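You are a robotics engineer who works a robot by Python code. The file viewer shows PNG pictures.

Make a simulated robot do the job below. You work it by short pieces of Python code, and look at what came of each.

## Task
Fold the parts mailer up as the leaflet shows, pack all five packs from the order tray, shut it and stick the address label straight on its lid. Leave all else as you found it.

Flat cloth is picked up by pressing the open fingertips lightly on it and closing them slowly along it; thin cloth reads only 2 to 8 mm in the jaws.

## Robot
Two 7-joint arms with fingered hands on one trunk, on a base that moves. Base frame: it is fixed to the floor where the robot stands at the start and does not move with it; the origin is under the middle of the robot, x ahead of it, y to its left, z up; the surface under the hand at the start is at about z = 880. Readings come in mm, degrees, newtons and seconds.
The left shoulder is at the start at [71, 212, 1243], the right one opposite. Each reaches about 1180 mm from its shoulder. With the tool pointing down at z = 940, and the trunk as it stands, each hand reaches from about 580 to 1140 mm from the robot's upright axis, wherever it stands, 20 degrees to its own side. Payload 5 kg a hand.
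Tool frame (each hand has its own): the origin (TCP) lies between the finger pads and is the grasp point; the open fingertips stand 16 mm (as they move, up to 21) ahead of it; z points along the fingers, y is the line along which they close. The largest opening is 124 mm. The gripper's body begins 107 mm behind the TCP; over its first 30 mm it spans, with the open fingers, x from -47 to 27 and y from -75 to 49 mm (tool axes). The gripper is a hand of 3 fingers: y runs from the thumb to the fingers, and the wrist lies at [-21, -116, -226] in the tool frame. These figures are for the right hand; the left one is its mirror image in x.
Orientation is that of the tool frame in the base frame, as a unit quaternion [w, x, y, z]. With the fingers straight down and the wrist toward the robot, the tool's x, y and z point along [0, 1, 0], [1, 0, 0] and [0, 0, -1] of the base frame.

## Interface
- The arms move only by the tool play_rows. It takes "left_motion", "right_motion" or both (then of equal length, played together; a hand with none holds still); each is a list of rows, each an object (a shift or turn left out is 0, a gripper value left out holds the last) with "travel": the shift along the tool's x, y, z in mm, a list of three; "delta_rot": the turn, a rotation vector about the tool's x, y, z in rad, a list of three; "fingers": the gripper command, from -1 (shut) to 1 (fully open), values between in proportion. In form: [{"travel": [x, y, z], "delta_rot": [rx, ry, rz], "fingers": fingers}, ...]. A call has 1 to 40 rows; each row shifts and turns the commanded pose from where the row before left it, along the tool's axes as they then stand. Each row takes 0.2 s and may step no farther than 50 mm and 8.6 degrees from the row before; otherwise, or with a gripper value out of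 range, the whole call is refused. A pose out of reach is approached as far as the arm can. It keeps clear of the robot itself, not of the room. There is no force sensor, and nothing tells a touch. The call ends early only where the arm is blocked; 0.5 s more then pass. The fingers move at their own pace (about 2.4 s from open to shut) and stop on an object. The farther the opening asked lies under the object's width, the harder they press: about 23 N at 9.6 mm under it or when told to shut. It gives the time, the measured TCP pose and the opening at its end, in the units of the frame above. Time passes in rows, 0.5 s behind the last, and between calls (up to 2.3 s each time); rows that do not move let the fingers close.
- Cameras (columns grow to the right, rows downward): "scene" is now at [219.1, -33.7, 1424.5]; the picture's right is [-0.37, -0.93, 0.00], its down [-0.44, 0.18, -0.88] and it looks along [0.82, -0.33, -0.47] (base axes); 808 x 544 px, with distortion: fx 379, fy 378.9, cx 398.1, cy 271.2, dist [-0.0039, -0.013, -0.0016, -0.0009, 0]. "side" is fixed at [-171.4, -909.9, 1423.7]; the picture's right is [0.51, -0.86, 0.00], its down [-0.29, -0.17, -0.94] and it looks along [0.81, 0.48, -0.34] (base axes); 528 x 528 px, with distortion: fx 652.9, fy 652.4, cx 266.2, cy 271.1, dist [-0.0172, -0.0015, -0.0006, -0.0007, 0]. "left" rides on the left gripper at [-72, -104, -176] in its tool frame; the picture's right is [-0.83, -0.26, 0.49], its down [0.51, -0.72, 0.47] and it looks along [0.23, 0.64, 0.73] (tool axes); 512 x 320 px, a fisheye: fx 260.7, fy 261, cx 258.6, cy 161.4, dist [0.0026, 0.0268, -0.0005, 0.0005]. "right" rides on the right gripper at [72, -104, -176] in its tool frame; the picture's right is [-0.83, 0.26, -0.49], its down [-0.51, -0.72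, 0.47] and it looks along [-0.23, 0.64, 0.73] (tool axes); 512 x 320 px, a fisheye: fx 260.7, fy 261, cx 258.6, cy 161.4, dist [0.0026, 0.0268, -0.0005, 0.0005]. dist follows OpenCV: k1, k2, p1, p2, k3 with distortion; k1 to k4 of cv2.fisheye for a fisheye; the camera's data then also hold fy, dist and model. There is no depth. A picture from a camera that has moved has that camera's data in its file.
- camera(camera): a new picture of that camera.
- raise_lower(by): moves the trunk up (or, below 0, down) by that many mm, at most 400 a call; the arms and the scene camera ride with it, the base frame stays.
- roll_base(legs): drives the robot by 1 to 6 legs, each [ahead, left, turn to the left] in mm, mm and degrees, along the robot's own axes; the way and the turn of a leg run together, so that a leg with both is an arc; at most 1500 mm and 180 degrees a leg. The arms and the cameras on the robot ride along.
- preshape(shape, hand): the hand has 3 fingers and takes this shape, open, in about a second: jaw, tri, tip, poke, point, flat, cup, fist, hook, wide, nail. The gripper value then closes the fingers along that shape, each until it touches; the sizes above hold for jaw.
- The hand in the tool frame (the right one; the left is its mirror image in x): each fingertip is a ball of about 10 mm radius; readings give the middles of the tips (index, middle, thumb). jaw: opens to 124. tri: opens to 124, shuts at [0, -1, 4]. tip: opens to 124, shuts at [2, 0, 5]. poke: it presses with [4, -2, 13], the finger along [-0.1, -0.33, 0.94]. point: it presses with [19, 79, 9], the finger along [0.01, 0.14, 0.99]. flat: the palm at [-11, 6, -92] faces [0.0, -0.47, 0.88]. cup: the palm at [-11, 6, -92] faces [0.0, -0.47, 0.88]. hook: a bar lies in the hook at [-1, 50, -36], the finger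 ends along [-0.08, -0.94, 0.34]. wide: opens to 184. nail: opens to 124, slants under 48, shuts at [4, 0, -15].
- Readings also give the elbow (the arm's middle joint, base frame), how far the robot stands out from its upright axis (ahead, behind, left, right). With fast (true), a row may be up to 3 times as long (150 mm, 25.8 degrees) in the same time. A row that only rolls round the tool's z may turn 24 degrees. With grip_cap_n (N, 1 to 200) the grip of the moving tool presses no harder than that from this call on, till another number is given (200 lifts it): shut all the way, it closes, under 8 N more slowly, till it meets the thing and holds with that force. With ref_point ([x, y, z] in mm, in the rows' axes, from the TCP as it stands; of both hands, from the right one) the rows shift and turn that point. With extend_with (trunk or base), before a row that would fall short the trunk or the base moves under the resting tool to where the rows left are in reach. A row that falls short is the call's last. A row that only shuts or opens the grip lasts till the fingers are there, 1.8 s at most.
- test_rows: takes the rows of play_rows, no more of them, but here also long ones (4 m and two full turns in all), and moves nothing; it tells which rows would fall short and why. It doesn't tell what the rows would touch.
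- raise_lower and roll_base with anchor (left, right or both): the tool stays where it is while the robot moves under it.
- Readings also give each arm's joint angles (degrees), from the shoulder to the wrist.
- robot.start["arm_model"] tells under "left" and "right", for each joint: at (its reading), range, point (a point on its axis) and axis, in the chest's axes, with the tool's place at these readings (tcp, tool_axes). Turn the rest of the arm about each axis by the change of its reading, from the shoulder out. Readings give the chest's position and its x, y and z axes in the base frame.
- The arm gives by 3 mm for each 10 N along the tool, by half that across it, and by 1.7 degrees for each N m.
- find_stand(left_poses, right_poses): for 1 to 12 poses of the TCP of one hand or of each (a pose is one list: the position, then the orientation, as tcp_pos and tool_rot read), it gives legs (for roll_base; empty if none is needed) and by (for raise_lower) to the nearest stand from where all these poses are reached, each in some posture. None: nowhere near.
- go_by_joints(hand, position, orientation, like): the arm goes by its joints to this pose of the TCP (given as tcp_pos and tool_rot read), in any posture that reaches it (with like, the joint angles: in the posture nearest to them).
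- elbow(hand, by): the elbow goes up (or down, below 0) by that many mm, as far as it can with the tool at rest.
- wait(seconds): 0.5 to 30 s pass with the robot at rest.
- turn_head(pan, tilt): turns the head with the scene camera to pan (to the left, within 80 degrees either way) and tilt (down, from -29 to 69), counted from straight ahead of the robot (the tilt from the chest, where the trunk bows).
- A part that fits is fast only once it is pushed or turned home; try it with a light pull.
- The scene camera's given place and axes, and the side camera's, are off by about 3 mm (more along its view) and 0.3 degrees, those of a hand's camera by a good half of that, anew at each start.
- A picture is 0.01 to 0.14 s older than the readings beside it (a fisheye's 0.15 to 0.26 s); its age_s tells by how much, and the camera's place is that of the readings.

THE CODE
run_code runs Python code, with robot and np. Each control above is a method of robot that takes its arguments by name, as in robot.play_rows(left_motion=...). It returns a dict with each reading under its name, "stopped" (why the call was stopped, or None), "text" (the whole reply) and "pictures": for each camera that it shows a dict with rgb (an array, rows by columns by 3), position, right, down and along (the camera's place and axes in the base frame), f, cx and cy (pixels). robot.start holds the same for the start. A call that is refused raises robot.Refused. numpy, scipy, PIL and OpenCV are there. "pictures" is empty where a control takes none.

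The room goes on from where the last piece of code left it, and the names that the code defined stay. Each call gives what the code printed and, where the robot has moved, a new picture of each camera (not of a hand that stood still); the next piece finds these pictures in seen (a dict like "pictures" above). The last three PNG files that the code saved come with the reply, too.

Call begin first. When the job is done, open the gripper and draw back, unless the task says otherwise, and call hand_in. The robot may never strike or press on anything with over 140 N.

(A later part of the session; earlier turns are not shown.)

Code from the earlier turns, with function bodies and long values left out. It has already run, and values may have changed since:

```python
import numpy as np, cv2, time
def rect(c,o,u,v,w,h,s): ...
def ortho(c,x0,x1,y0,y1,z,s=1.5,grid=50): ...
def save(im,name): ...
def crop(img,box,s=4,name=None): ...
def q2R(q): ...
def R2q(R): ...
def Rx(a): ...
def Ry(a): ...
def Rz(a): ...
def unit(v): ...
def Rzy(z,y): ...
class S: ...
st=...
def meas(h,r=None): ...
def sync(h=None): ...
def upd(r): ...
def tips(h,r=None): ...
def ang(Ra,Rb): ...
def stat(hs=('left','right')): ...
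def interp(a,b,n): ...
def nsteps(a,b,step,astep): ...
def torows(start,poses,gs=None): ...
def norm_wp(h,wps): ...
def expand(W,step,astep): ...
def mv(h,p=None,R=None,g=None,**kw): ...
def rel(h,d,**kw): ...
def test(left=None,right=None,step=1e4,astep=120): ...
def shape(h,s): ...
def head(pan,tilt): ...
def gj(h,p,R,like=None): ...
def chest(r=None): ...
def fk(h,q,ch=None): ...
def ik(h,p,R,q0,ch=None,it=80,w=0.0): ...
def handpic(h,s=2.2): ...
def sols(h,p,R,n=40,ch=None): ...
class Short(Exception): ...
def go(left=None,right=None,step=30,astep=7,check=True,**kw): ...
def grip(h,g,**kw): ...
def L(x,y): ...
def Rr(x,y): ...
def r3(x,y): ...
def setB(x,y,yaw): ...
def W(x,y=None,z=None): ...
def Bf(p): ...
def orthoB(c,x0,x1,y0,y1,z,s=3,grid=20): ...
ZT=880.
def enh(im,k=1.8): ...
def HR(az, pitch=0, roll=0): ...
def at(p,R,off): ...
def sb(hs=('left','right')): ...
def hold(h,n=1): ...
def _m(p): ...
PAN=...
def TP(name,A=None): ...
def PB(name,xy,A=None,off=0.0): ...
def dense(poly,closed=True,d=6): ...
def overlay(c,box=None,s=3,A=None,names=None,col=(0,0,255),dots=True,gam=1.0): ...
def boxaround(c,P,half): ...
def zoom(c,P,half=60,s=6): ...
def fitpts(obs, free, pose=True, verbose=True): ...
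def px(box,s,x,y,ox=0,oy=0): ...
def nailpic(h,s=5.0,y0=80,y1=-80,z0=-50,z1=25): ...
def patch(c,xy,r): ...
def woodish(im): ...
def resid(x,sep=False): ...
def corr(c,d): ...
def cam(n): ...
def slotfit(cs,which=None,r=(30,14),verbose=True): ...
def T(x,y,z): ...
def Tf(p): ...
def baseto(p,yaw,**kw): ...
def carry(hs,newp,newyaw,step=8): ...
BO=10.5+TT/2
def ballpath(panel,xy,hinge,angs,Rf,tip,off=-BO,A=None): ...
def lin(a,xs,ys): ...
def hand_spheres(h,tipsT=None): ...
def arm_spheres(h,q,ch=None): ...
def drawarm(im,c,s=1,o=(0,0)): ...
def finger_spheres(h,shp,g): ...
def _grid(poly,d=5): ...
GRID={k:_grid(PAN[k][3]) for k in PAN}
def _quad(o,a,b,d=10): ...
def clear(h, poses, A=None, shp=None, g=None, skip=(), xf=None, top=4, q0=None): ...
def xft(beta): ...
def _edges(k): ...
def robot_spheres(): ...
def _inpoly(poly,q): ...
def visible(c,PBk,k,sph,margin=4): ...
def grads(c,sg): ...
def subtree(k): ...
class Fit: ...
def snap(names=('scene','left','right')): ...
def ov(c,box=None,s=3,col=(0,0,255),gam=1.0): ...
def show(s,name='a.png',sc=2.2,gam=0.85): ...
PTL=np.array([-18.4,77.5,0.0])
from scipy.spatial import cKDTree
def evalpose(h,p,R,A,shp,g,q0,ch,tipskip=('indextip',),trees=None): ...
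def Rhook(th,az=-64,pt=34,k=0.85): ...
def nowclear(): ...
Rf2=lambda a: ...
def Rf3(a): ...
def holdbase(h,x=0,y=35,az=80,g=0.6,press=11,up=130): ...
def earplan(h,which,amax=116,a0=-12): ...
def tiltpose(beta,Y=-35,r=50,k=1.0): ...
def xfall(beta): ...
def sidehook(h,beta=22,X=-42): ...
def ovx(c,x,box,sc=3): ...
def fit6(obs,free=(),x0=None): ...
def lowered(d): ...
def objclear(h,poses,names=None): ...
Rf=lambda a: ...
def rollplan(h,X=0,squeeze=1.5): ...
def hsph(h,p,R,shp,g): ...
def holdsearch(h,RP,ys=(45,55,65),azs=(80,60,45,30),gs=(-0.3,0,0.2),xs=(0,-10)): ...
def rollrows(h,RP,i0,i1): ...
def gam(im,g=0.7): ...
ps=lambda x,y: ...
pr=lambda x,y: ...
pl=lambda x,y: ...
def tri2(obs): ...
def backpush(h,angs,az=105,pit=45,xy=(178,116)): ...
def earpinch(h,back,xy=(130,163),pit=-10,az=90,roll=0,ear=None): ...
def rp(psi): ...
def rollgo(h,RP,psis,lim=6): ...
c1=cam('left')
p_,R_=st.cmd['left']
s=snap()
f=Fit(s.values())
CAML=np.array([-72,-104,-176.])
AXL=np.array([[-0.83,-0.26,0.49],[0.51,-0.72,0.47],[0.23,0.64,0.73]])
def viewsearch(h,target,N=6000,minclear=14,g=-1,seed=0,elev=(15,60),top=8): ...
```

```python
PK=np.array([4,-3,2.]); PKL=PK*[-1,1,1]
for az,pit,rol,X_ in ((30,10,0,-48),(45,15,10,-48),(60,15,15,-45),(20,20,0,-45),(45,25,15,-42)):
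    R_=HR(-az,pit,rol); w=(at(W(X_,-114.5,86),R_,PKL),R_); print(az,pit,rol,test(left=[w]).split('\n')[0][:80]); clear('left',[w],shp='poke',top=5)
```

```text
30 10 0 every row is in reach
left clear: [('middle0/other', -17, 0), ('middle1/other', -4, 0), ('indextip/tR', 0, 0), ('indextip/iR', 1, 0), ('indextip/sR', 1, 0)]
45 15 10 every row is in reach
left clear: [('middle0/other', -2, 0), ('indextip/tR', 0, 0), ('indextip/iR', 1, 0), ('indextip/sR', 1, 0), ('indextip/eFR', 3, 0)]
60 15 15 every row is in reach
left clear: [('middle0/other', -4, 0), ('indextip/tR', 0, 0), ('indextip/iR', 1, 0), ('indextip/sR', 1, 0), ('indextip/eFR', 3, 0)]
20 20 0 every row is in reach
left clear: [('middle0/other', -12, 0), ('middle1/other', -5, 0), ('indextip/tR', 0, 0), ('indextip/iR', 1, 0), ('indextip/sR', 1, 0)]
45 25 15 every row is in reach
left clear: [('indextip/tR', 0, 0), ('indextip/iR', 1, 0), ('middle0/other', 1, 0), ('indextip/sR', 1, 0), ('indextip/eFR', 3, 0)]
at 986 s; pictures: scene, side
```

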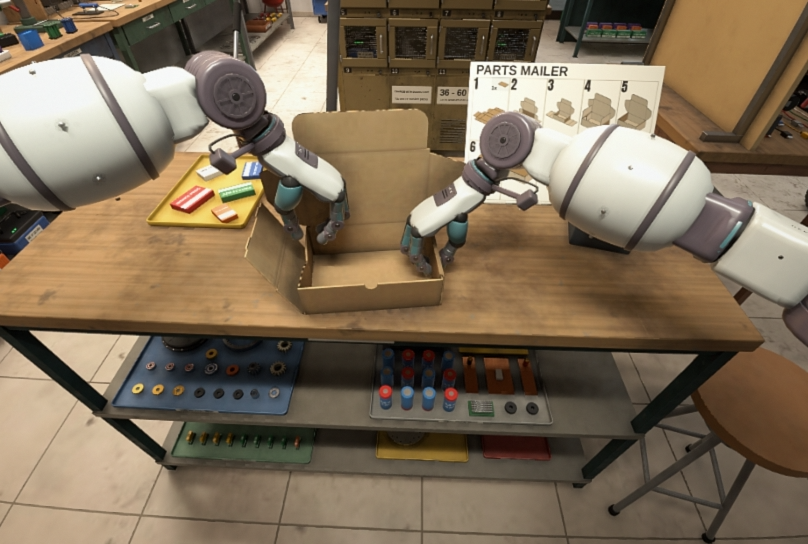

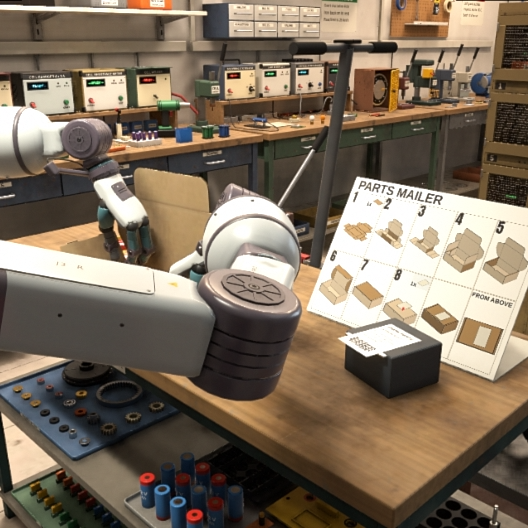

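```python
for shp,tip,az,pit,rol,X_ in (('poke',PKL,50,28,25,-54),('poke',PKL,65,25,30,-54),('point',PTL,45,20,10,-50),('point',PTL,60,25,15,-48),('point',PTL,35,25,5,-50)):
    R_=HR(-az,pit,rol); w=(at(W(X_,-114.5,86),R_,tip),R_); print(shp,az,pit,rol,test(left=[w]).split('\n')[0][:80]); clear('left',[w],shp=shp,top=7)
```

```text
poke 50 28 25 every row is in reach
left clear: [('indextip/tR', 0, 0), ('indextip/iR', 1, 0), ('indextip/sR', 1, 0), ('indextip/eFR', 3, 0), ('thumb1/front', 7, 0), ('index1/tR', 10, 0), ('index1/sR', 10, 0)]
poke 65 25 30 every row is in reach
left clear: [('indextip/tR', 0, 0), ('indextip/iR', 1, 0), ('indextip/sR', 1, 0), ('indextip/eFR', 3, 0), ('thumb1/front', 6, 0), ('index1/sR', 9, 0), ('index1/tR', 9, 0)]
point 45 20 10 every row is in reach
left clear: [('indextip/tR', -1, 0), ('indextip/iR', -1, 0), ('indextip/sR', -1, 0), ('indextip/eFR', 1, 0), ('index1/tR', 8, 0), ('index1/iR', 8, 0), ('index1/sR', 9, 0)]
point 60 25 15 every row is in reach
left clear: [('indextip/tR', -1, 0), ('indextip/iR', -1, 0), ('indextip/sR', -1, 0), ('thumb1/front', -1, 0), ('indextip/eFR', 1, 0), ('thumbtip/front', 5, 0), ('index1/iR', 7, 0)]
point 35 25 5 every row is in reach
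left clear: [('indextip/tR', -1, 0), ('indextip/iR', -1, 0), ('indextip/sR', -1, 0), ('indextip/eFR', 1, 0), ('index1/tR', 8, 0), ('index1/iR', 8, 0), ('index1/sR', 9, 0)]
at 986 s; pictures: scene, side
```

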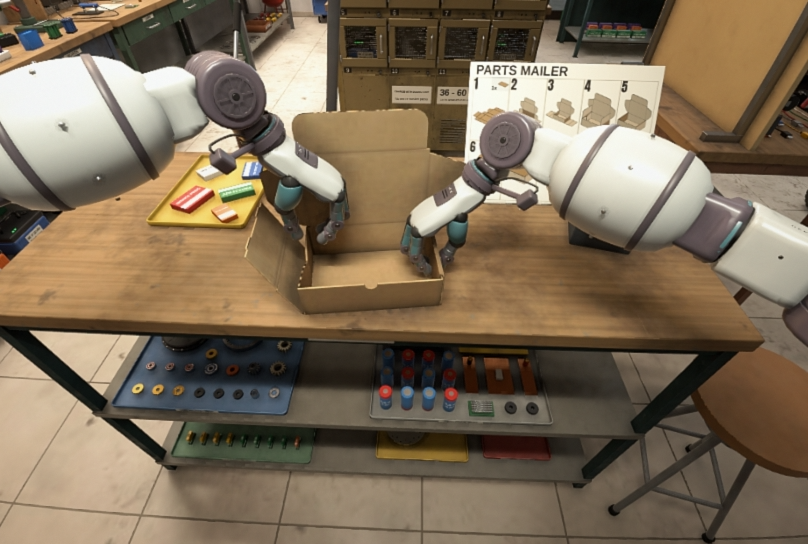

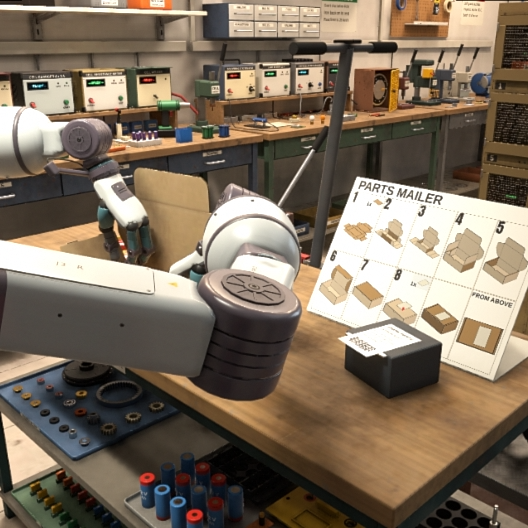

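```python
R_=HR(-42,14,6); tp=lambda z,Y=-115: (at(W(-50,Y,z),R_,PTL),R_)
p_,Rl=st.cmd['left']; m0=(p_+st.BR@[-25,-10,70],Rl); m1=(tp(170)[0]+st.BR@[-20,50,0],R_)
clear('left',interp(st.cmd['left'],m0,3)+interp(m0,m1,6),top=4)
clear('left',interp(m1,tp(130),4)+interp(tp(130),tp(95),3),shp='point',top=8,skip=('indextip',))
go(left=[m0,m1],step=25); shape('left','point'); go(left=[tp(130),tp(96)],step=15)
s=snap(); sb(); f=Fit(s.values()); f.refine(['front','back','sR'],pose=True); print(Bf(tips('left'))[0]); show(s)
```

```text
left clear: [('palm/lid', 25, 0), ('palm/tuck', 25, 0), ('middle0/lid', 26, 0), ('middle1/lid', 26, 0)]
left clear: [('index1/iR', 17, 6), ('index1/tR', 17, 6), ('index1/sR', 18, 6), ('index1/eFR', 20, 6), ('index1/other', 28, 3), ('index1/front', 28, 6), ('thumb1/front', 28, 6), ('thumbtip/front', 29, 6)]
L B [-91.4 -49.3  78.1] err [ 0.9  0.3 -1.2] 0.2deg open 119.2 tipsB [[-49.6, -115.0, 95.0], [-105.9, -27.1, 143.9], [-88.8, -89.0, 116.9]] j [98, 46, -83, 131, 33, -64, 53]
R B [   4.3 -122.8   24.5] err [ 0.5 -0.5 -1.5] 0.3deg open 14.5 tipsB [[-3.1, -105.5, 19.6], [20.2, -104.8, 21.4], [4.6, -130.1, 22.4]] j [96, 39, -73, 91, 99, -70, -48]
B [752.7 -88.6] -7.36 T [114.6  36.2] {'front': (83.5, np.float64(0.7)), 'back': (92.0, np.float64(0.03)), 'sR': (91.0, np.float64(0.83))} score 0.68
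[ -50.  -113.9   95. ]
at 992 s; pictures: scene, left, side, a.png
```

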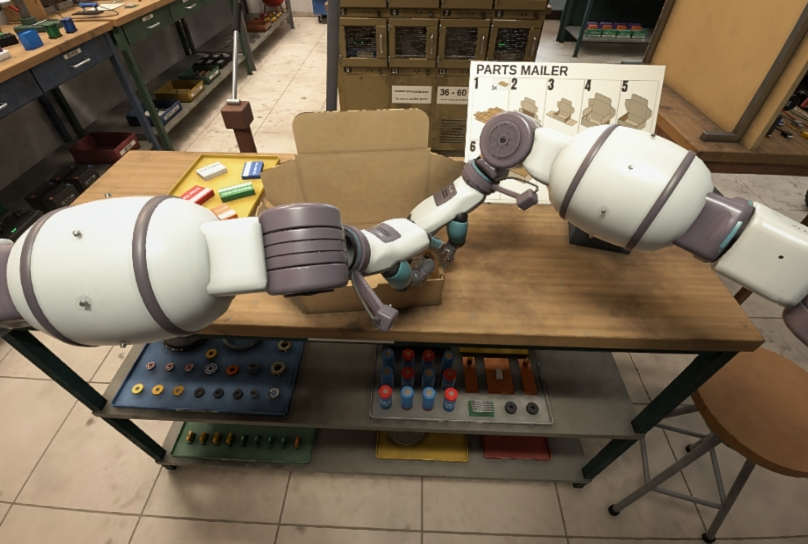

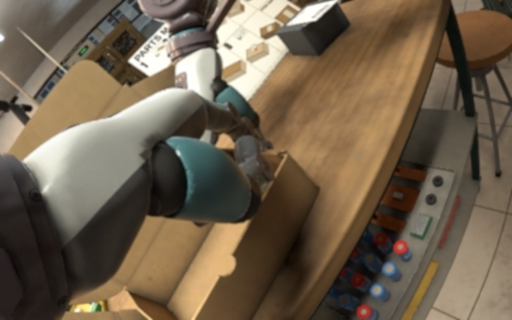

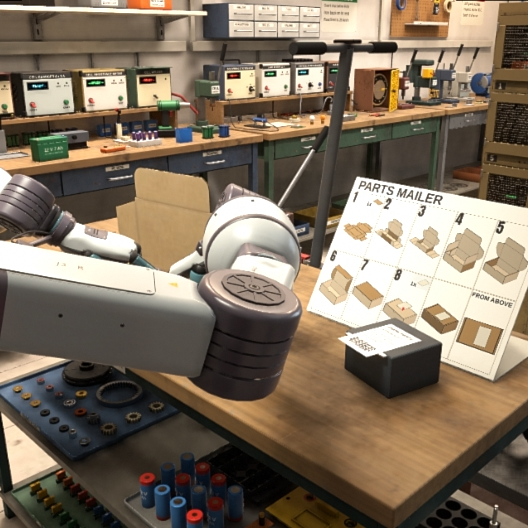

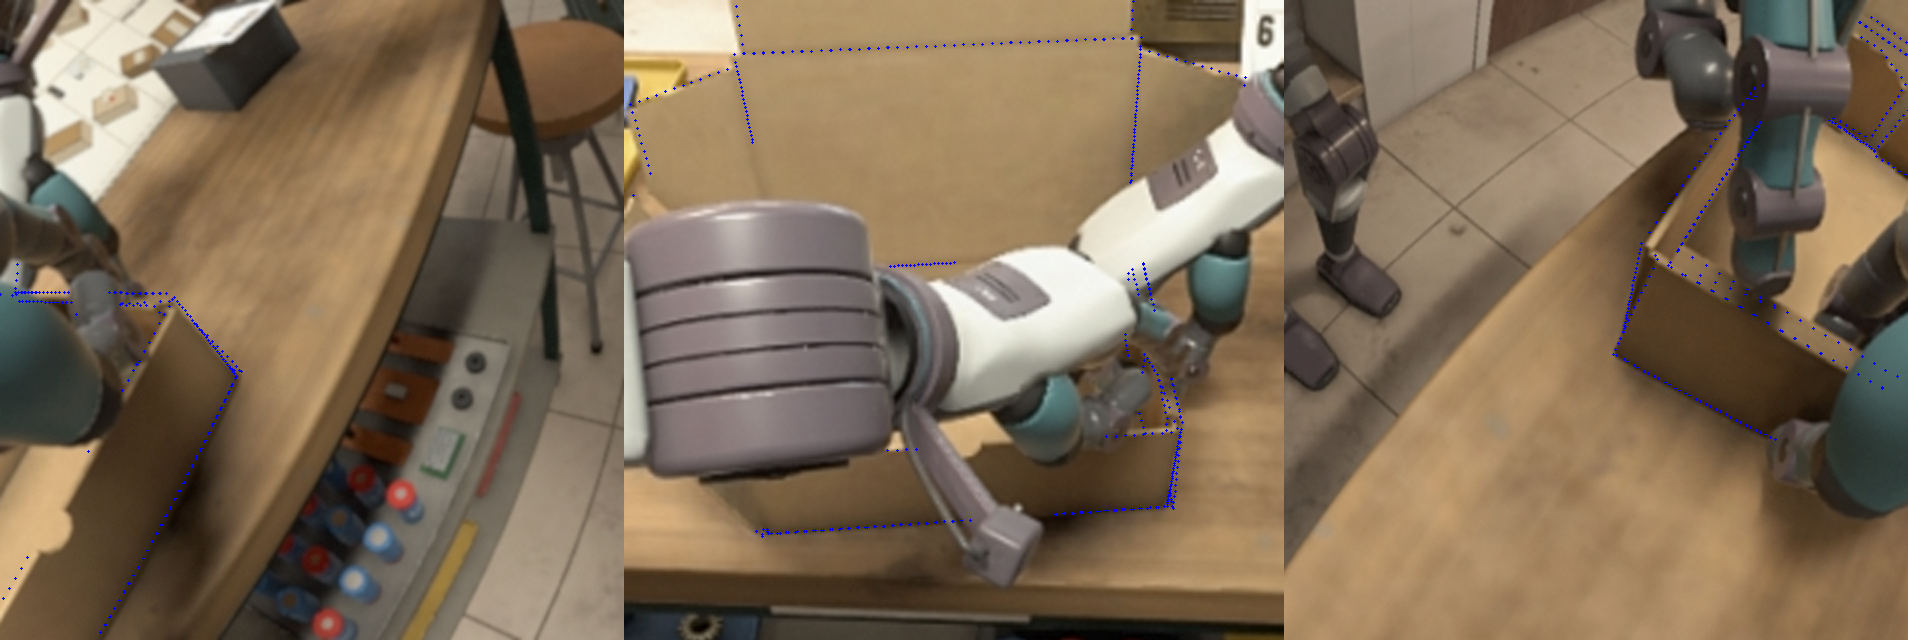

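```python
ims=[gam(crop(cam('right')['rgb'],(165,100,285,190),5))]
for z in (90,87,84,81,78,75):
    go(left=[tp(z,-116)],step=3,check=False); hold('left',1); print(z,'tip',Bf(tips('left'))[0].round(1),'err',((meas('left')[0]-st.cmd['left'][0])@st.BR).round(1),'R',Bf(tips('right'))[:,1:].round(1).tolist())
    if z in (84,75): ims.append(gam(crop(cam('right')['rgb'],(165,100,285,190),5)))
save(np.hstack(ims),'b.png')
```

```text
90 tip [ -50.5 -115.3   88.2] err [-0.  1. -2.] R [[-104.5, 19.5], [-103.9, 21.3], [-129.2, 22.3]]
87 tip [ -50.  -116.6   87.2] err [ 0.4 -0.5 -0.4] R [[-104.6, 20.0], [-104.0, 21.8], [-129.3, 22.8]]
84 tip [ -50.6 -117.6   86. ] err [ 0.1 -1.2  0. ] R [[-104.8, 19.7], [-103.9, 22.0], [-129.2, 23.0]]
81 tip [ -50.8 -118.1   84.6] err [-0.3 -2.   1.9] R [[-104.7, 19.4], [-105.2, 22.3], [-129.1, 22.7]]
78 tip [ -51.8 -119.1   85.1] err [-0.5 -2.4  4.6] R [[-104.6, 19.3], [-105.1, 22.2], [-129.0, 22.6]]
75 tip [ -49.5 -120.5   84.6] err [ 0.6 -3.   6.5] R [[-104.6, 19.3], [-105.1, 22.2], [-129.0, 22.6]]
at 999 s; pictures: scene, left, side, b.png
```

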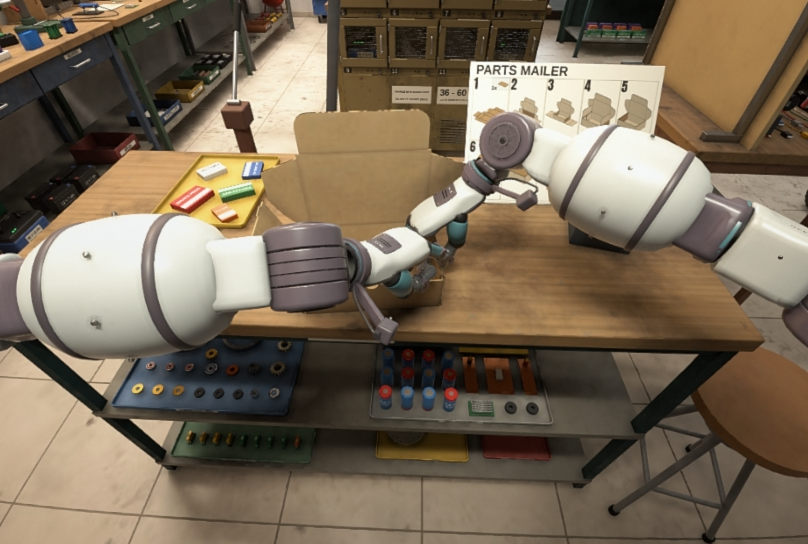

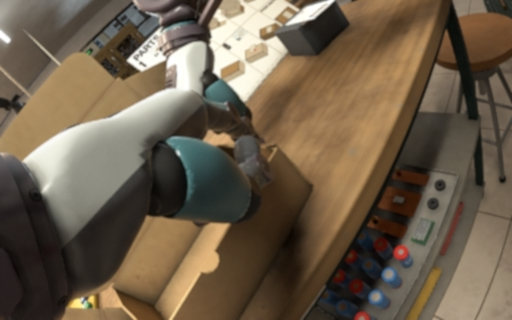

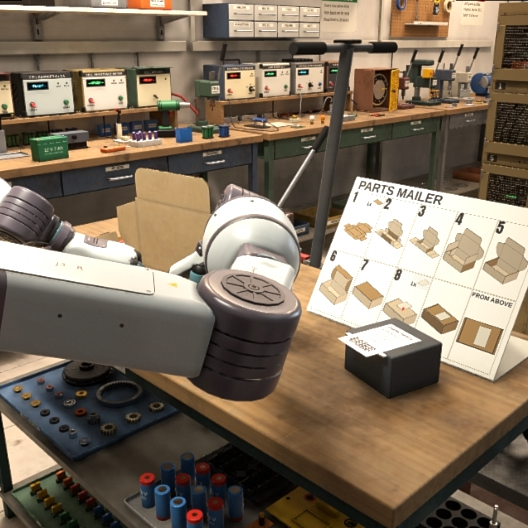

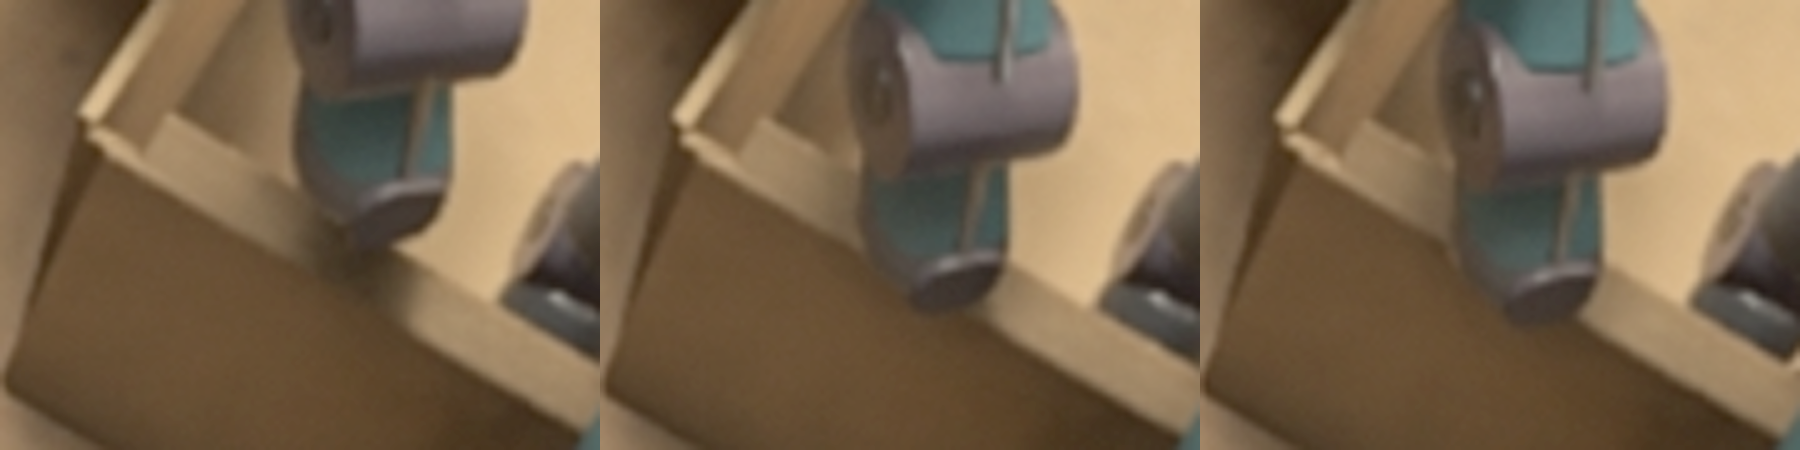

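```python
go(left=[tp(92,-113),tp(92,-110.5)],step=5,check=False)
for z in (87,84,81,78,75):
    go(left=[tp(z,-110.5)],step=3,check=False); hold('left',1); print(z,'tip',Bf(tips('left'))[0].round(1),'err',((meas('left')[0]-st.cmd['left'][0])@st.BR).round(1),'R',Bf(tips('right'))[:,1:].round(1).tolist())
ims=[gam(crop(cam('right')['rgb'],(165,100,285,190),5))]
grip('right',-0.76); hold('right',3); sb(); ims.append(gam(crop(cam('right')['rgb'],(165,100,285,190),5)))
grip('right',-0.3); hold('right',3); sb(); s=snap(); ims.append(gam(crop(s['right']['rgb'],(165,100,285,190),5)))
save(np.hstack(ims),'b.png')
```

```text
87 tip [ -51.  -111.8   87.1] err [-0.5 -0.4 -1.1] R [[-105.1, 20.0], [-103.8, 21.3], [-129.1, 22.0]]
84 tip [ -50.7 -110.4   85.7] err [ 0.3 -0.2  0.3] R [[-105.9, 20.3], [-104.7, 21.6], [-129.9, 22.3]]
81 tip [ -49.6 -110.9   86. ] err [ 0.6 -0.8  1.7] R [[-105.9, 20.2], [-104.6, 21.5], [-129.8, 22.2]]
78 tip [ -50.  -111.1   83.2] err [-0.5 -0.1  2.8] R [[-106.3, 20.3], [-106.6, 22.0], [-130.3, 22.4]]
75 tip [ -50.3 -112.7   84. ] err [ 0.1 -1.6  4.5] R [[-106.2, 20.3], [-106.5, 22.0], [-131.2, 22.3]]
L B [-90.8 -46.5  62.9] err [ 1.3 -1.5  4.6] 2.1deg open 119.2 tipsB [[-49.6, -112.4, 82.4], [-106.7, -22.3, 127.7], [-88.8, -84.9, 103.0]] j [96, 47, -83, 131, 28, -61, 55]
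R B [   4.7 -122.5   27.6] err [ 1.4 -1.1  1.6] 0.3deg open 15.4 tipsB [[-2.5, -105.4, 23.0], [20.4, -101.0, 21.9], [4.6, -131.2, 25.2]] j [97, 39, -73, 91, 99, -70, -48]
L B [-91.2 -46.6  62.5] err [ 0.9 -1.6  4.2] 2.1deg open 119.2 tipsB [[-49.8, -110.9, 82.1], [-107.1, -22.5, 127.3], [-89.4, -85.0, 102.6]] j [96, 47, -84, 131, 28, -61, 55]
R B [   5.  -122.4   27.2] err [ 1.7 -1.   1.2] 0.3deg open 43.0 tipsB [[-1.8, -92.2, 21.1], [20.9, -92.3, 20.9], [4.2, -153.9, 24.6]] j [97, 39, -73, 91, 99, -70, -48]
at 1012 s; pictures: scene, right, left, side, b.png
```

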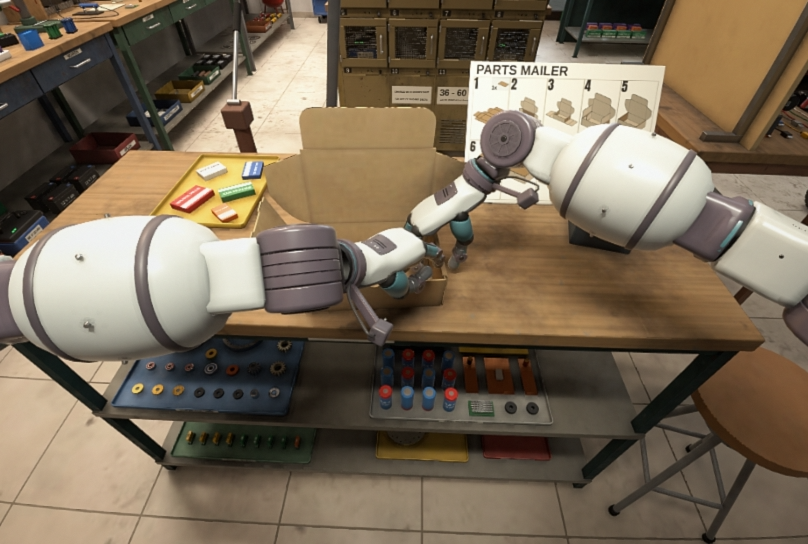

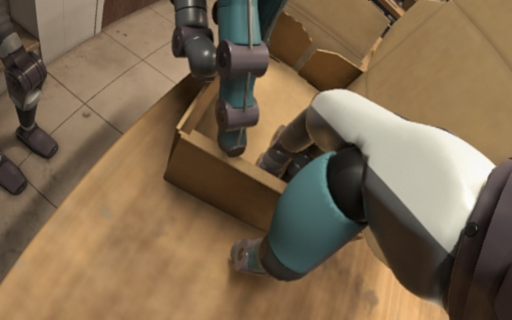

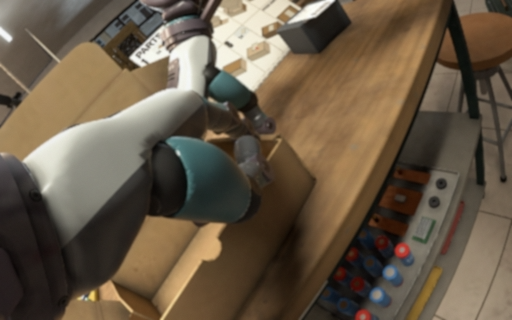

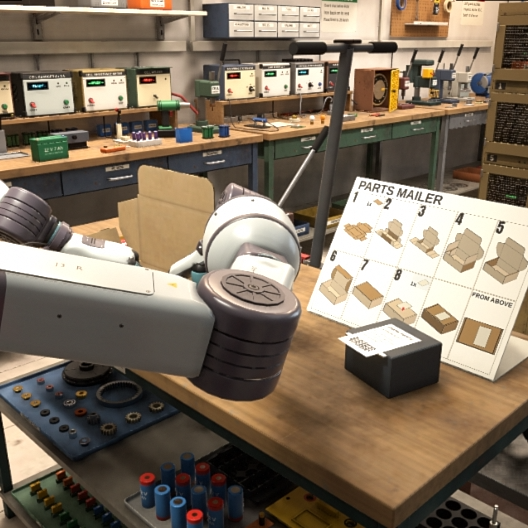

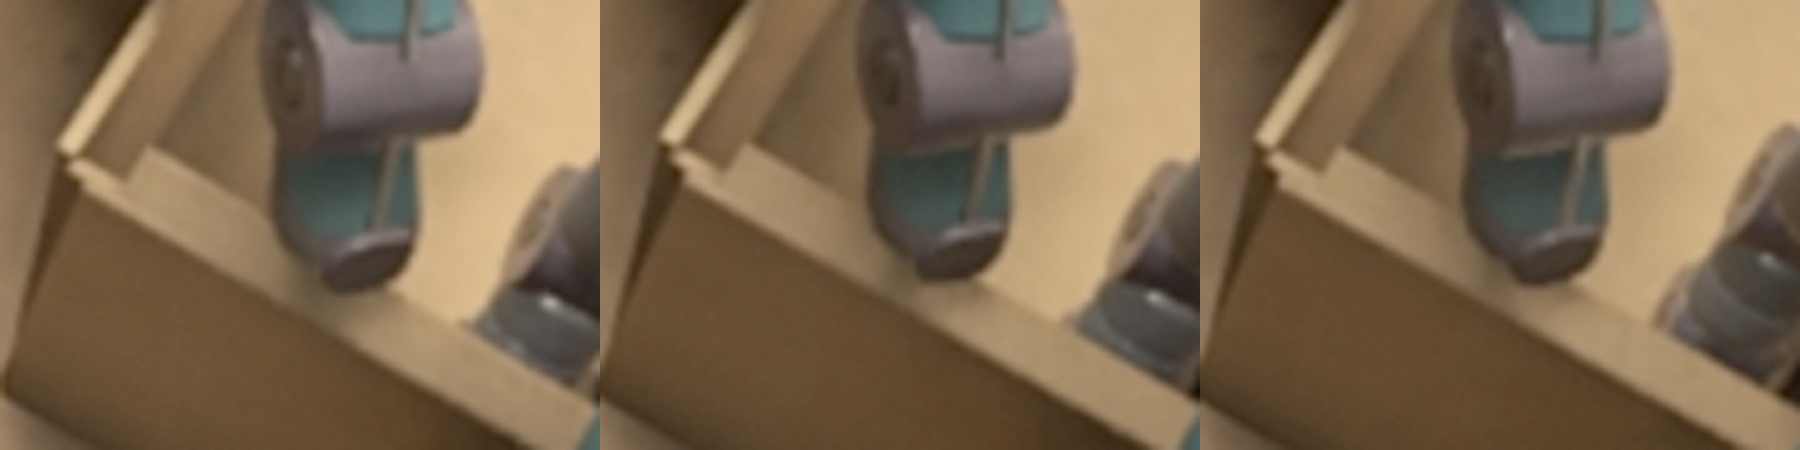

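```python
go(left=[tp(110,-110.5)],step=6); go(left=[tp(140),m1],step=20); shape('left','jaw'); grip('left',-0.3); grip('right',0.0)
s=snap(); f=Fit(s.values()); f.pose(['base','front','back','sL','tL','iL','sR']); f.scan('back',10,names=['back','lid','tuck','wL','wR']); f.refine(['front','back','lid','sR'],pose=True)
v1=(W(-8,40,170),HR(-45)); v2=(W(-8,40,45),HR(-45)); clear('left',interp(st.cmd['left'],v1,5)+interp(v1,v2,5),top=4)
go(left=[v1,v2],step=25)
s=snap(); sb(); f=Fit(s.values()); f.refine(['front','back','sR','tR','iR'],pose=True); show(s)
save(gam(crop(s['left']['rgb'],(190,0,410,130),8)),'b.png')
```

```text
B [749.3 -89.7] -7.84 T [111.6  34.3] {'front': (83.5, np.float64(0.91)), 'back': (89.5, np.float64(0.51)), 'lid': (-1.0, 0.0), 'sR': (91.0, np.float64(0.84))} score 0.78
left clear: [('middle0/lid', 19, 9), ('middle0/back', 20, 9), ('middle1/back', 22, 9), ('middle1/lid', 22, 9)]
L B [-9.1 37.9 42. ] err [-1.1 -2.1 -3. ] 0.2deg open 42.3 tipsB [[5.7, 9.3, 37.3], [24.0, 25.4, 37.3], [-31.6, 60.6, 37.8]] j [102, 50, -84, 114, 63, -55, 28]
R B [   9.  -120.    26.5] err [ 1.5 -0.2  0.5] 0.3deg open 59.4 tipsB [[1.2, -80.3, 19.9], [24.8, -79.7, 19.7], [8.0, -162.9, 24.7]] j [96, 39, -73, 91, 99, -70, -48]
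B [748.3 -89.7] -7.84 T [110.6  34.1] {'front': (84.5, np.float64(0.81)), 'back': (89.0, np.float64(0.57)), 'sR': (91.0, np.float64(0.86)), 'tR': (85.0, np.float64(0.77)), 'iR': (92.0, np.float64(0.76))} score 0.74
at 1022 s; pictures: scene, right, left, side, a.png, b.png
```

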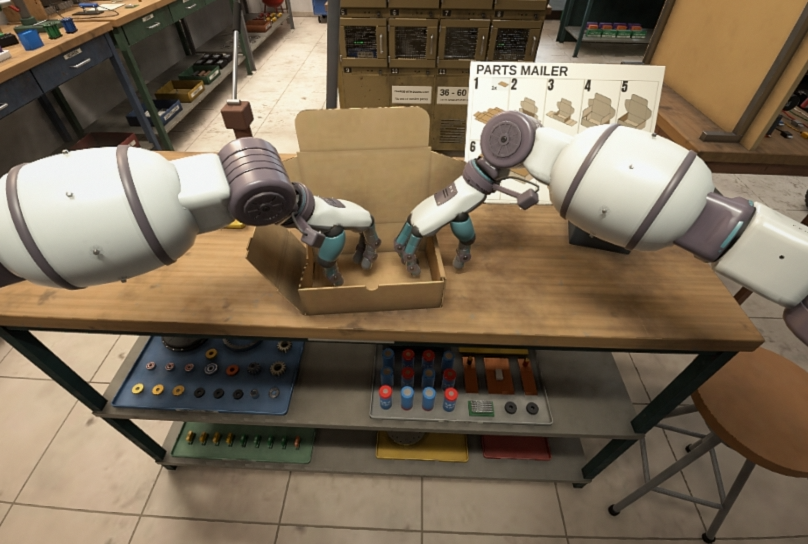

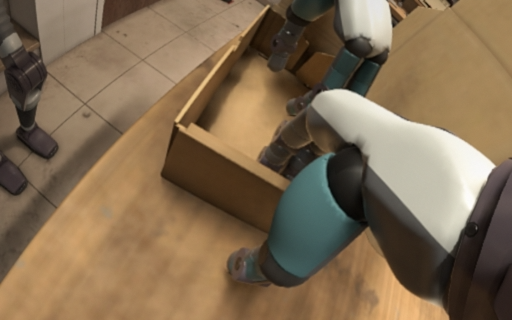

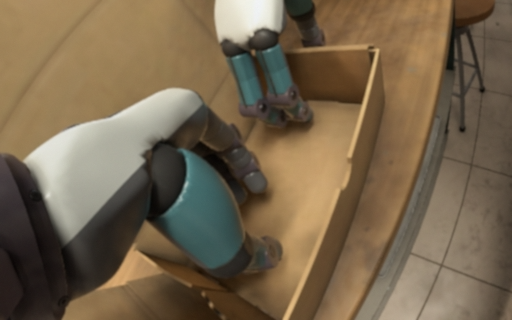

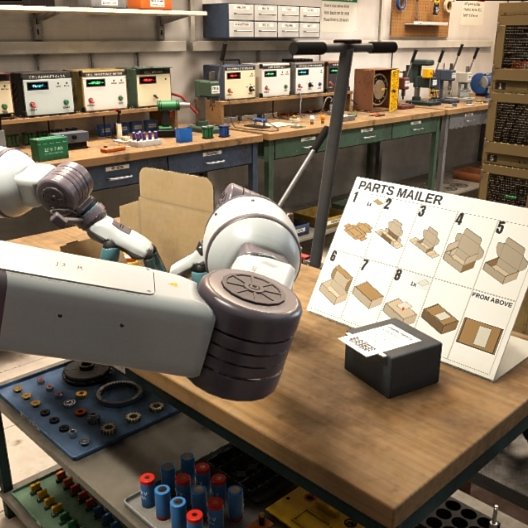

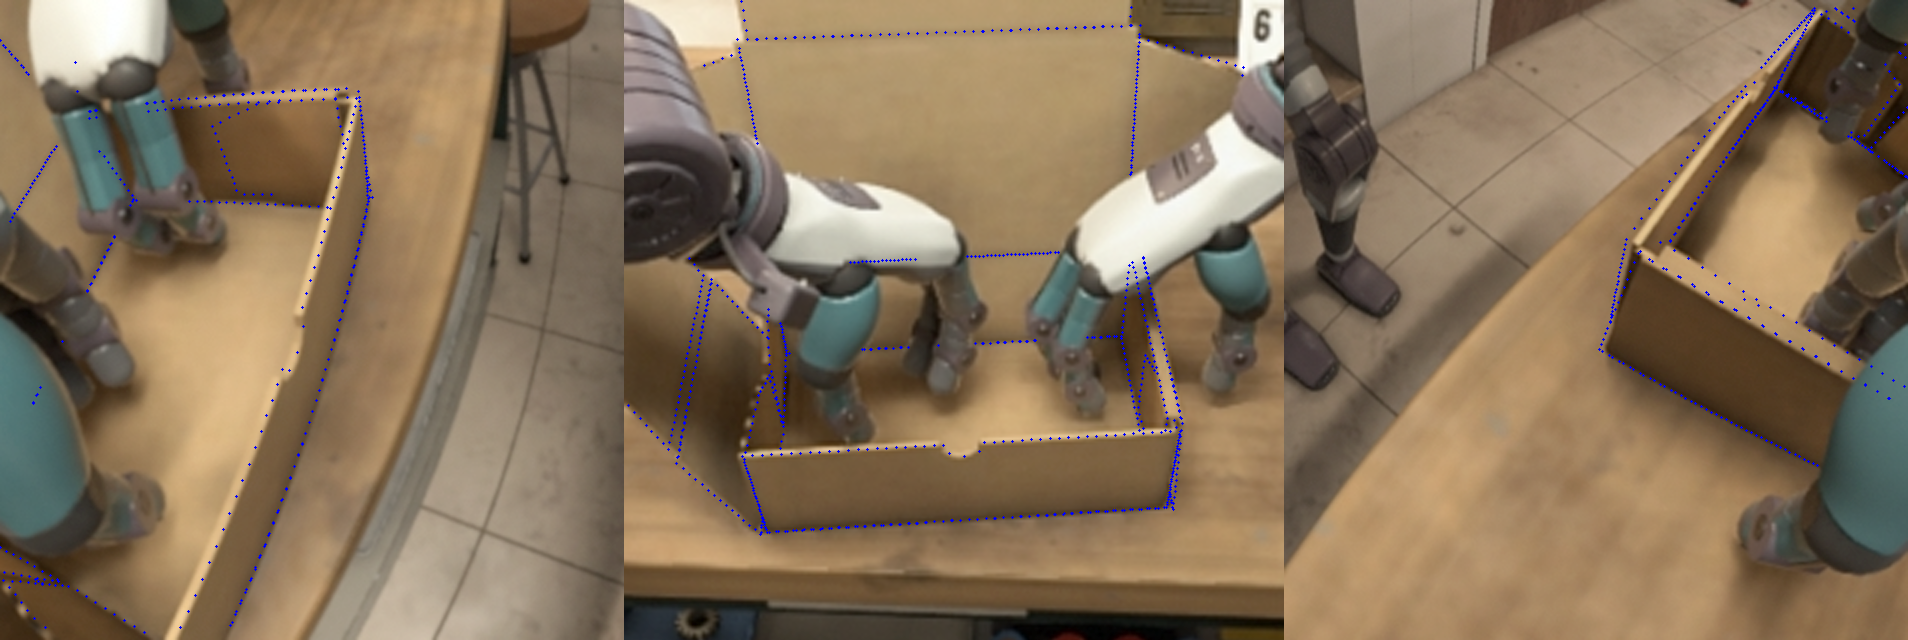

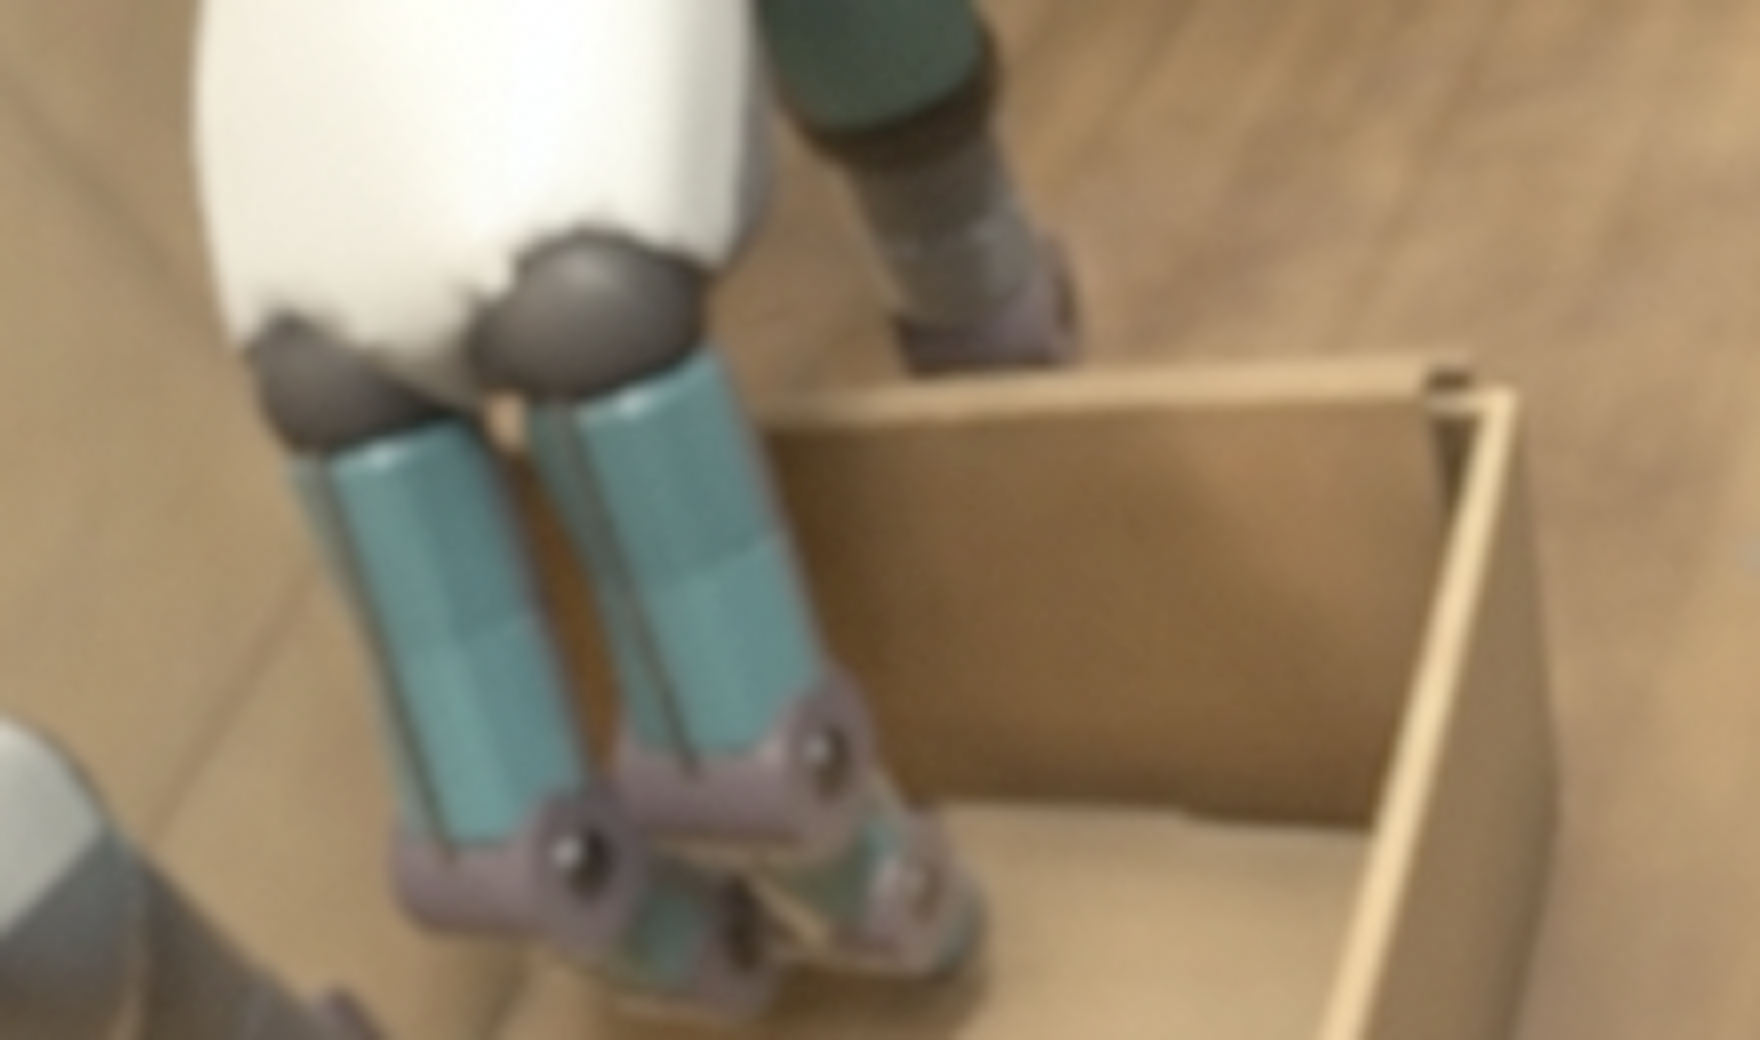

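```python
st.A.update(sR=90.5,tR=88,iR=90)
go(left=[v1],step=25); lpre=(W(-110,130,190),HR(-45,15)); go(left=[lpre],step=30)
p_,R_=st.cmd['right']; mv('right',p_+[0,0,85],step=15)
RPL=rollplan('left'); holdsearch('right',RPL,ys=(40,45,50),azs=(55,45,35),gs=(0,0.2),xs=(0,))
```

```text
(22, 0, 40, 55, 0, 24, 26, 14, 'eFR')
(21, 0, 40, 55, 0.2, 25, 27, 13, 'back')
(17, 0, 45, 55, 0.2, 30, 32, 9, 'iR')
(17, 0, 45, 55, 0, 29, 31, 9, 'eFR')
(15, 0, 50, 45, 0, 39, 41, 7, 'back')
(15, 0, 45, 45, 0, 34, 36, 7, 'back')
(15, 0, 40, 45, 0, 29, 31, 7, 'back')
(14, 0, 50, 45, 0.2, 39, 41, 6, 'back')
(14, 0, 45, 45, 0.2, 34, 36, 6, 'back')
(14, 0, 40, 45, 0.2, 29, 31, 6, 'back')
(12, 0, 50, 55, 0.2, 35, 37, 4, 'iR')
(12, 0, 50, 55, 0, 34, 36, 4, 'eFR')
at 1027 s; pictures: scene, right, left, side
```

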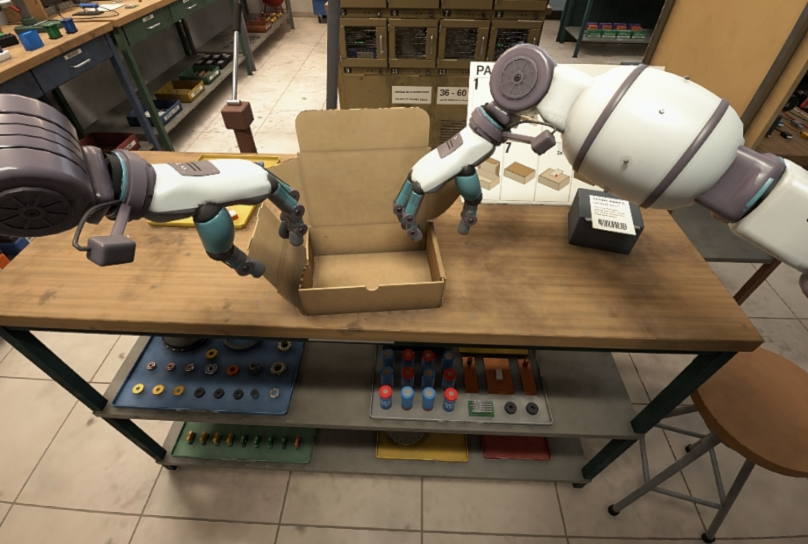

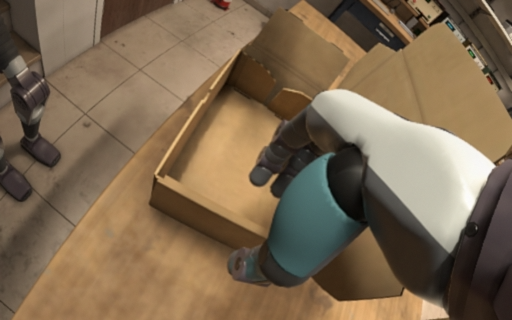

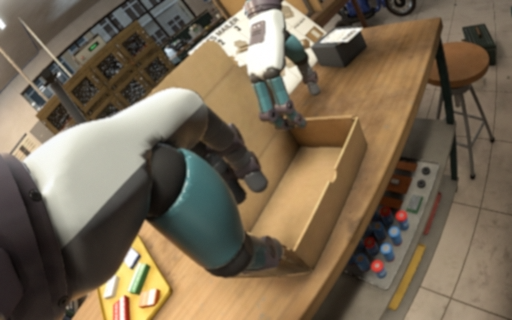

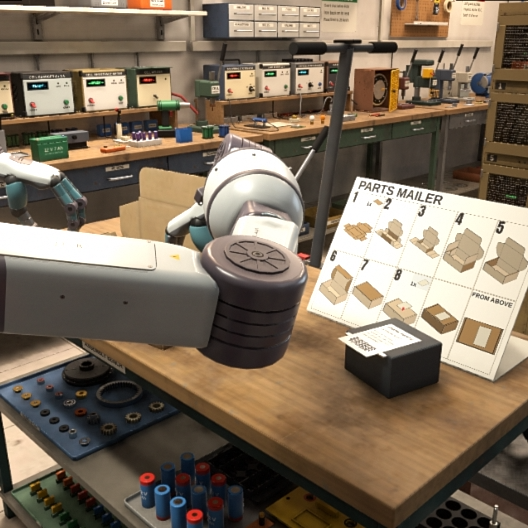

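```python
s=snap(); f=Fit(s.values()); f.refine(['front','back','lid','sL','eFL','eBL'],pose=True)
Rh=HR(55); h1=(W(-3,-40,115),Rh); clear('right',interp(st.cmd['right'],h1,4)+interp(h1,(W(-3,-40,25),Rh),5),g=0.1,top=4)
go(right=[h1+(0.1,)],step=20); grip('right',0.1); mv('right',W(-3,-40,25),step=15); mv('right',W(-3,-40,10),step=5)
grip('left',-1)
Rf_=HR(-25,42); JT=np.array([0,0,5.])
fp=[(at(W(PB('front',(-130,45),{'front':a},-21)),Rf_,JT),Rf_) for a in (66,78,84,88,92)]
pre=(fp[0][0]+st.BR@[-15,0,60],Rf_)
clear('left',interp(st.cmd['left'],pre,5)+interp(pre,fp[0],3),top=3)
for a,w in zip((66,78,84,88,92),fp): clear('left',[w],A={'front':max(a,84)},top=3)
print(test(left=[pre]+fp))
```

```text
B [749.8 -90.2] -8.19 T [112.2  34. ] {'front': (83.5, np.float64(0.89)), 'back': (89.0, np.float64(0.92)), 'lid': (-0.5, 0.0), 'sL': (62.5, np.float64(0.73)), 'eFL': (96.0, np.float64(0.73)), 'eBL': (93.5, np.float64(0.9))} score 0.80
right clear: [('indextip/base', 7, 8), ('middletip/base', 8, 8), ('thumbtip/base', 9, 8), ('indextip/table', 10, 8)]
left clear: [('IK/fail', -11, 6), ('middle1/front', 6, 7), ('middletip/front', 8, 7)]
left clear: [('middle1/front', 6, 0), ('middletip/front', 8, 0), ('index1/front', 19, 0)]
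left clear: [('middle1/front', -4, 0), ('middletip/front', -1, 0), ('index1/front', 9, 0)]
left clear: [('middle1/front', -7, 0), ('middletip/front', -7, 0), ('index1/front', 4, 0)]
left clear: [('middletip/front', -6, 0), ('middle1/front', -5, 0), ('index1/front', 5, 0)]
left clear: [('middletip/front', -4, 0), ('middle1/front', -3, 0), ('index1/front', 6, 0)]
left hand would fall short: row 1, 2 (row 1: joint 4 at its end (1 is at the shoulder); short by 64.0 mm and 18.0 degrees; another posture of the arm reaches the last pose; with extend_with the robot looks for a place from which the rows are in reach)
left fingertips at the last pose, as now bent (base frame): [[659.0, -44.0, 937.0], [670.0, -21.0, 936.0], [657.0, -30.0, 932.0]]
at 1034 s; pictures: scene, right, left, side
```

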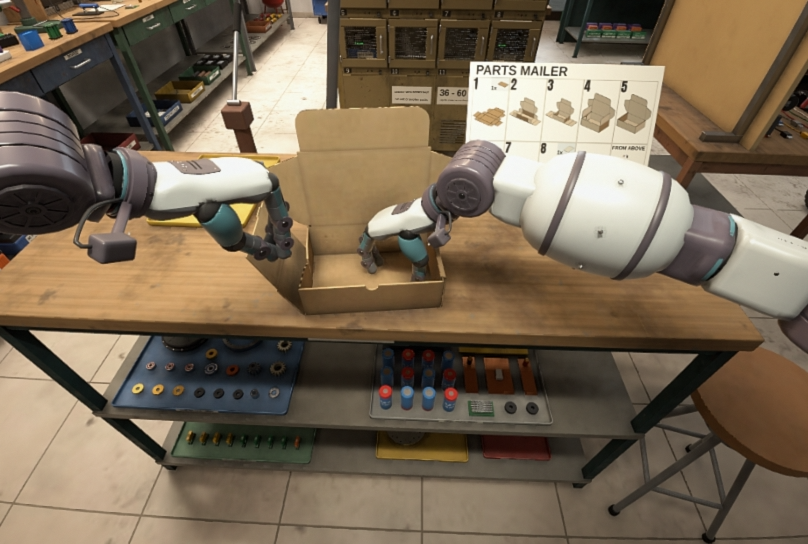

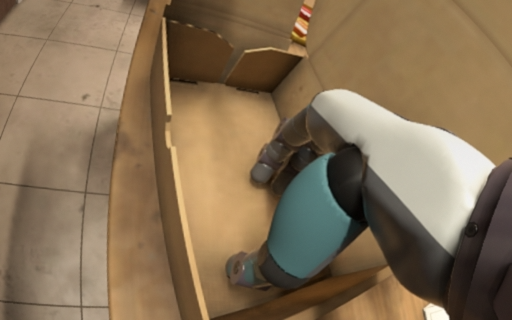

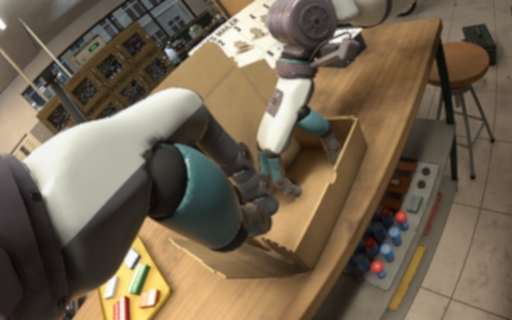

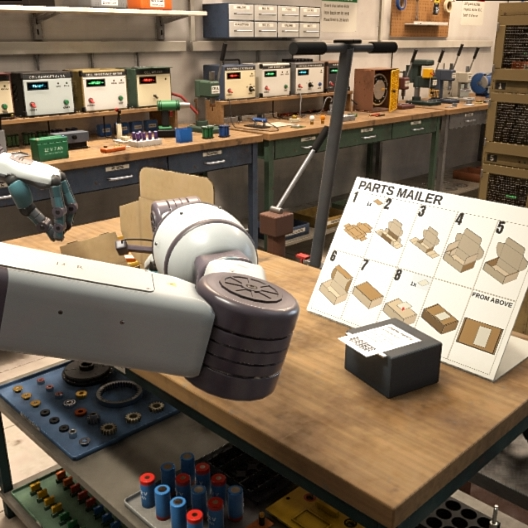

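```python
Rf_=HR(-15,0); g_=-0.55; d_=62*(g_+1)+21; THJ=np.array([0,-d_/2,3.])
fp=[(at(W(PB('front',(-132,62),{'front':a},-BO)),Rf_,THJ),Rf_) for a in (72,80,84,88,91,93)]
pre=(fp[0][0]+st.BR@[0,0,60],Rf_)
clear('left',interp(st.cmd['left'],pre,5)+interp(pre,fp[0],3),g=g_,top=4)
clear('left',fp,A=[{'front':max(84,min(a,91))} for a in (72,80,84,88,91,93)],g=g_,top=8)
t_=test(left=[pre]+fp); print(t_[:100])
if t_.startswith('every'):
    go(left=[pre+(g_,)],step=25); grip('left',g_); go(left=fp[:1],step=15)
    for w in fp[1:]:
        go(left=[w],step=3,check=False); print(((meas('left')[0]-st.cmd['left'][0])@st.BR).round(1),Bf(tips('left'))[2].round(1))
    upd(robot.wait(seconds=20))
    s=snap(); f=Fit(s.values()); f.scan('front',8); f.refine(['front','back','sR'],pose=True); show(s)
```

```text
left clear: [('thumbtip/front', 9, 6), ('indextip/front', 9, 7), ('middletip/front', 16, 7), ('index1/front', 17, 7)]
left clear: [('thumbtip/front', -2, 5), ('indextip/front', 9, 0), ('thumb1/front', 9, 2), ('middletip/front', 16, 0), ('index1/front', 17, 0), ('index0/front', 28, 0), ('index0/other', 30, 5), ('index1/other', 33, 5)]
every row is in reach
left fingertips at the last pose, as now bent (base frame): [[697.0, -40.0, 93
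[-0.7 -2.1 -1.1] [-99.2  60.7  53.1]
[ 1.  -0.6 -2. ] [-93.7  62.2  53.5]
[-0.  -0.9 -1.3] [-90.9  61.4  53.7]
[ 1.3 -1.1 -1.3] [-87.4  61.1  53.8]
[ 0.3 -0.8 -2.2] [-85.7  61.5  54.3]
B [747.8 -90.2] -8.19 T [110.3  33.4] {'front': (90.0, np.float64(0.86)), 'back': (87.5, np.float64(0.55)), 'sR': (90.5, np.float64(0.28))} score 0.77
at 1062 s; pictures: scene, left, side, a.png
```

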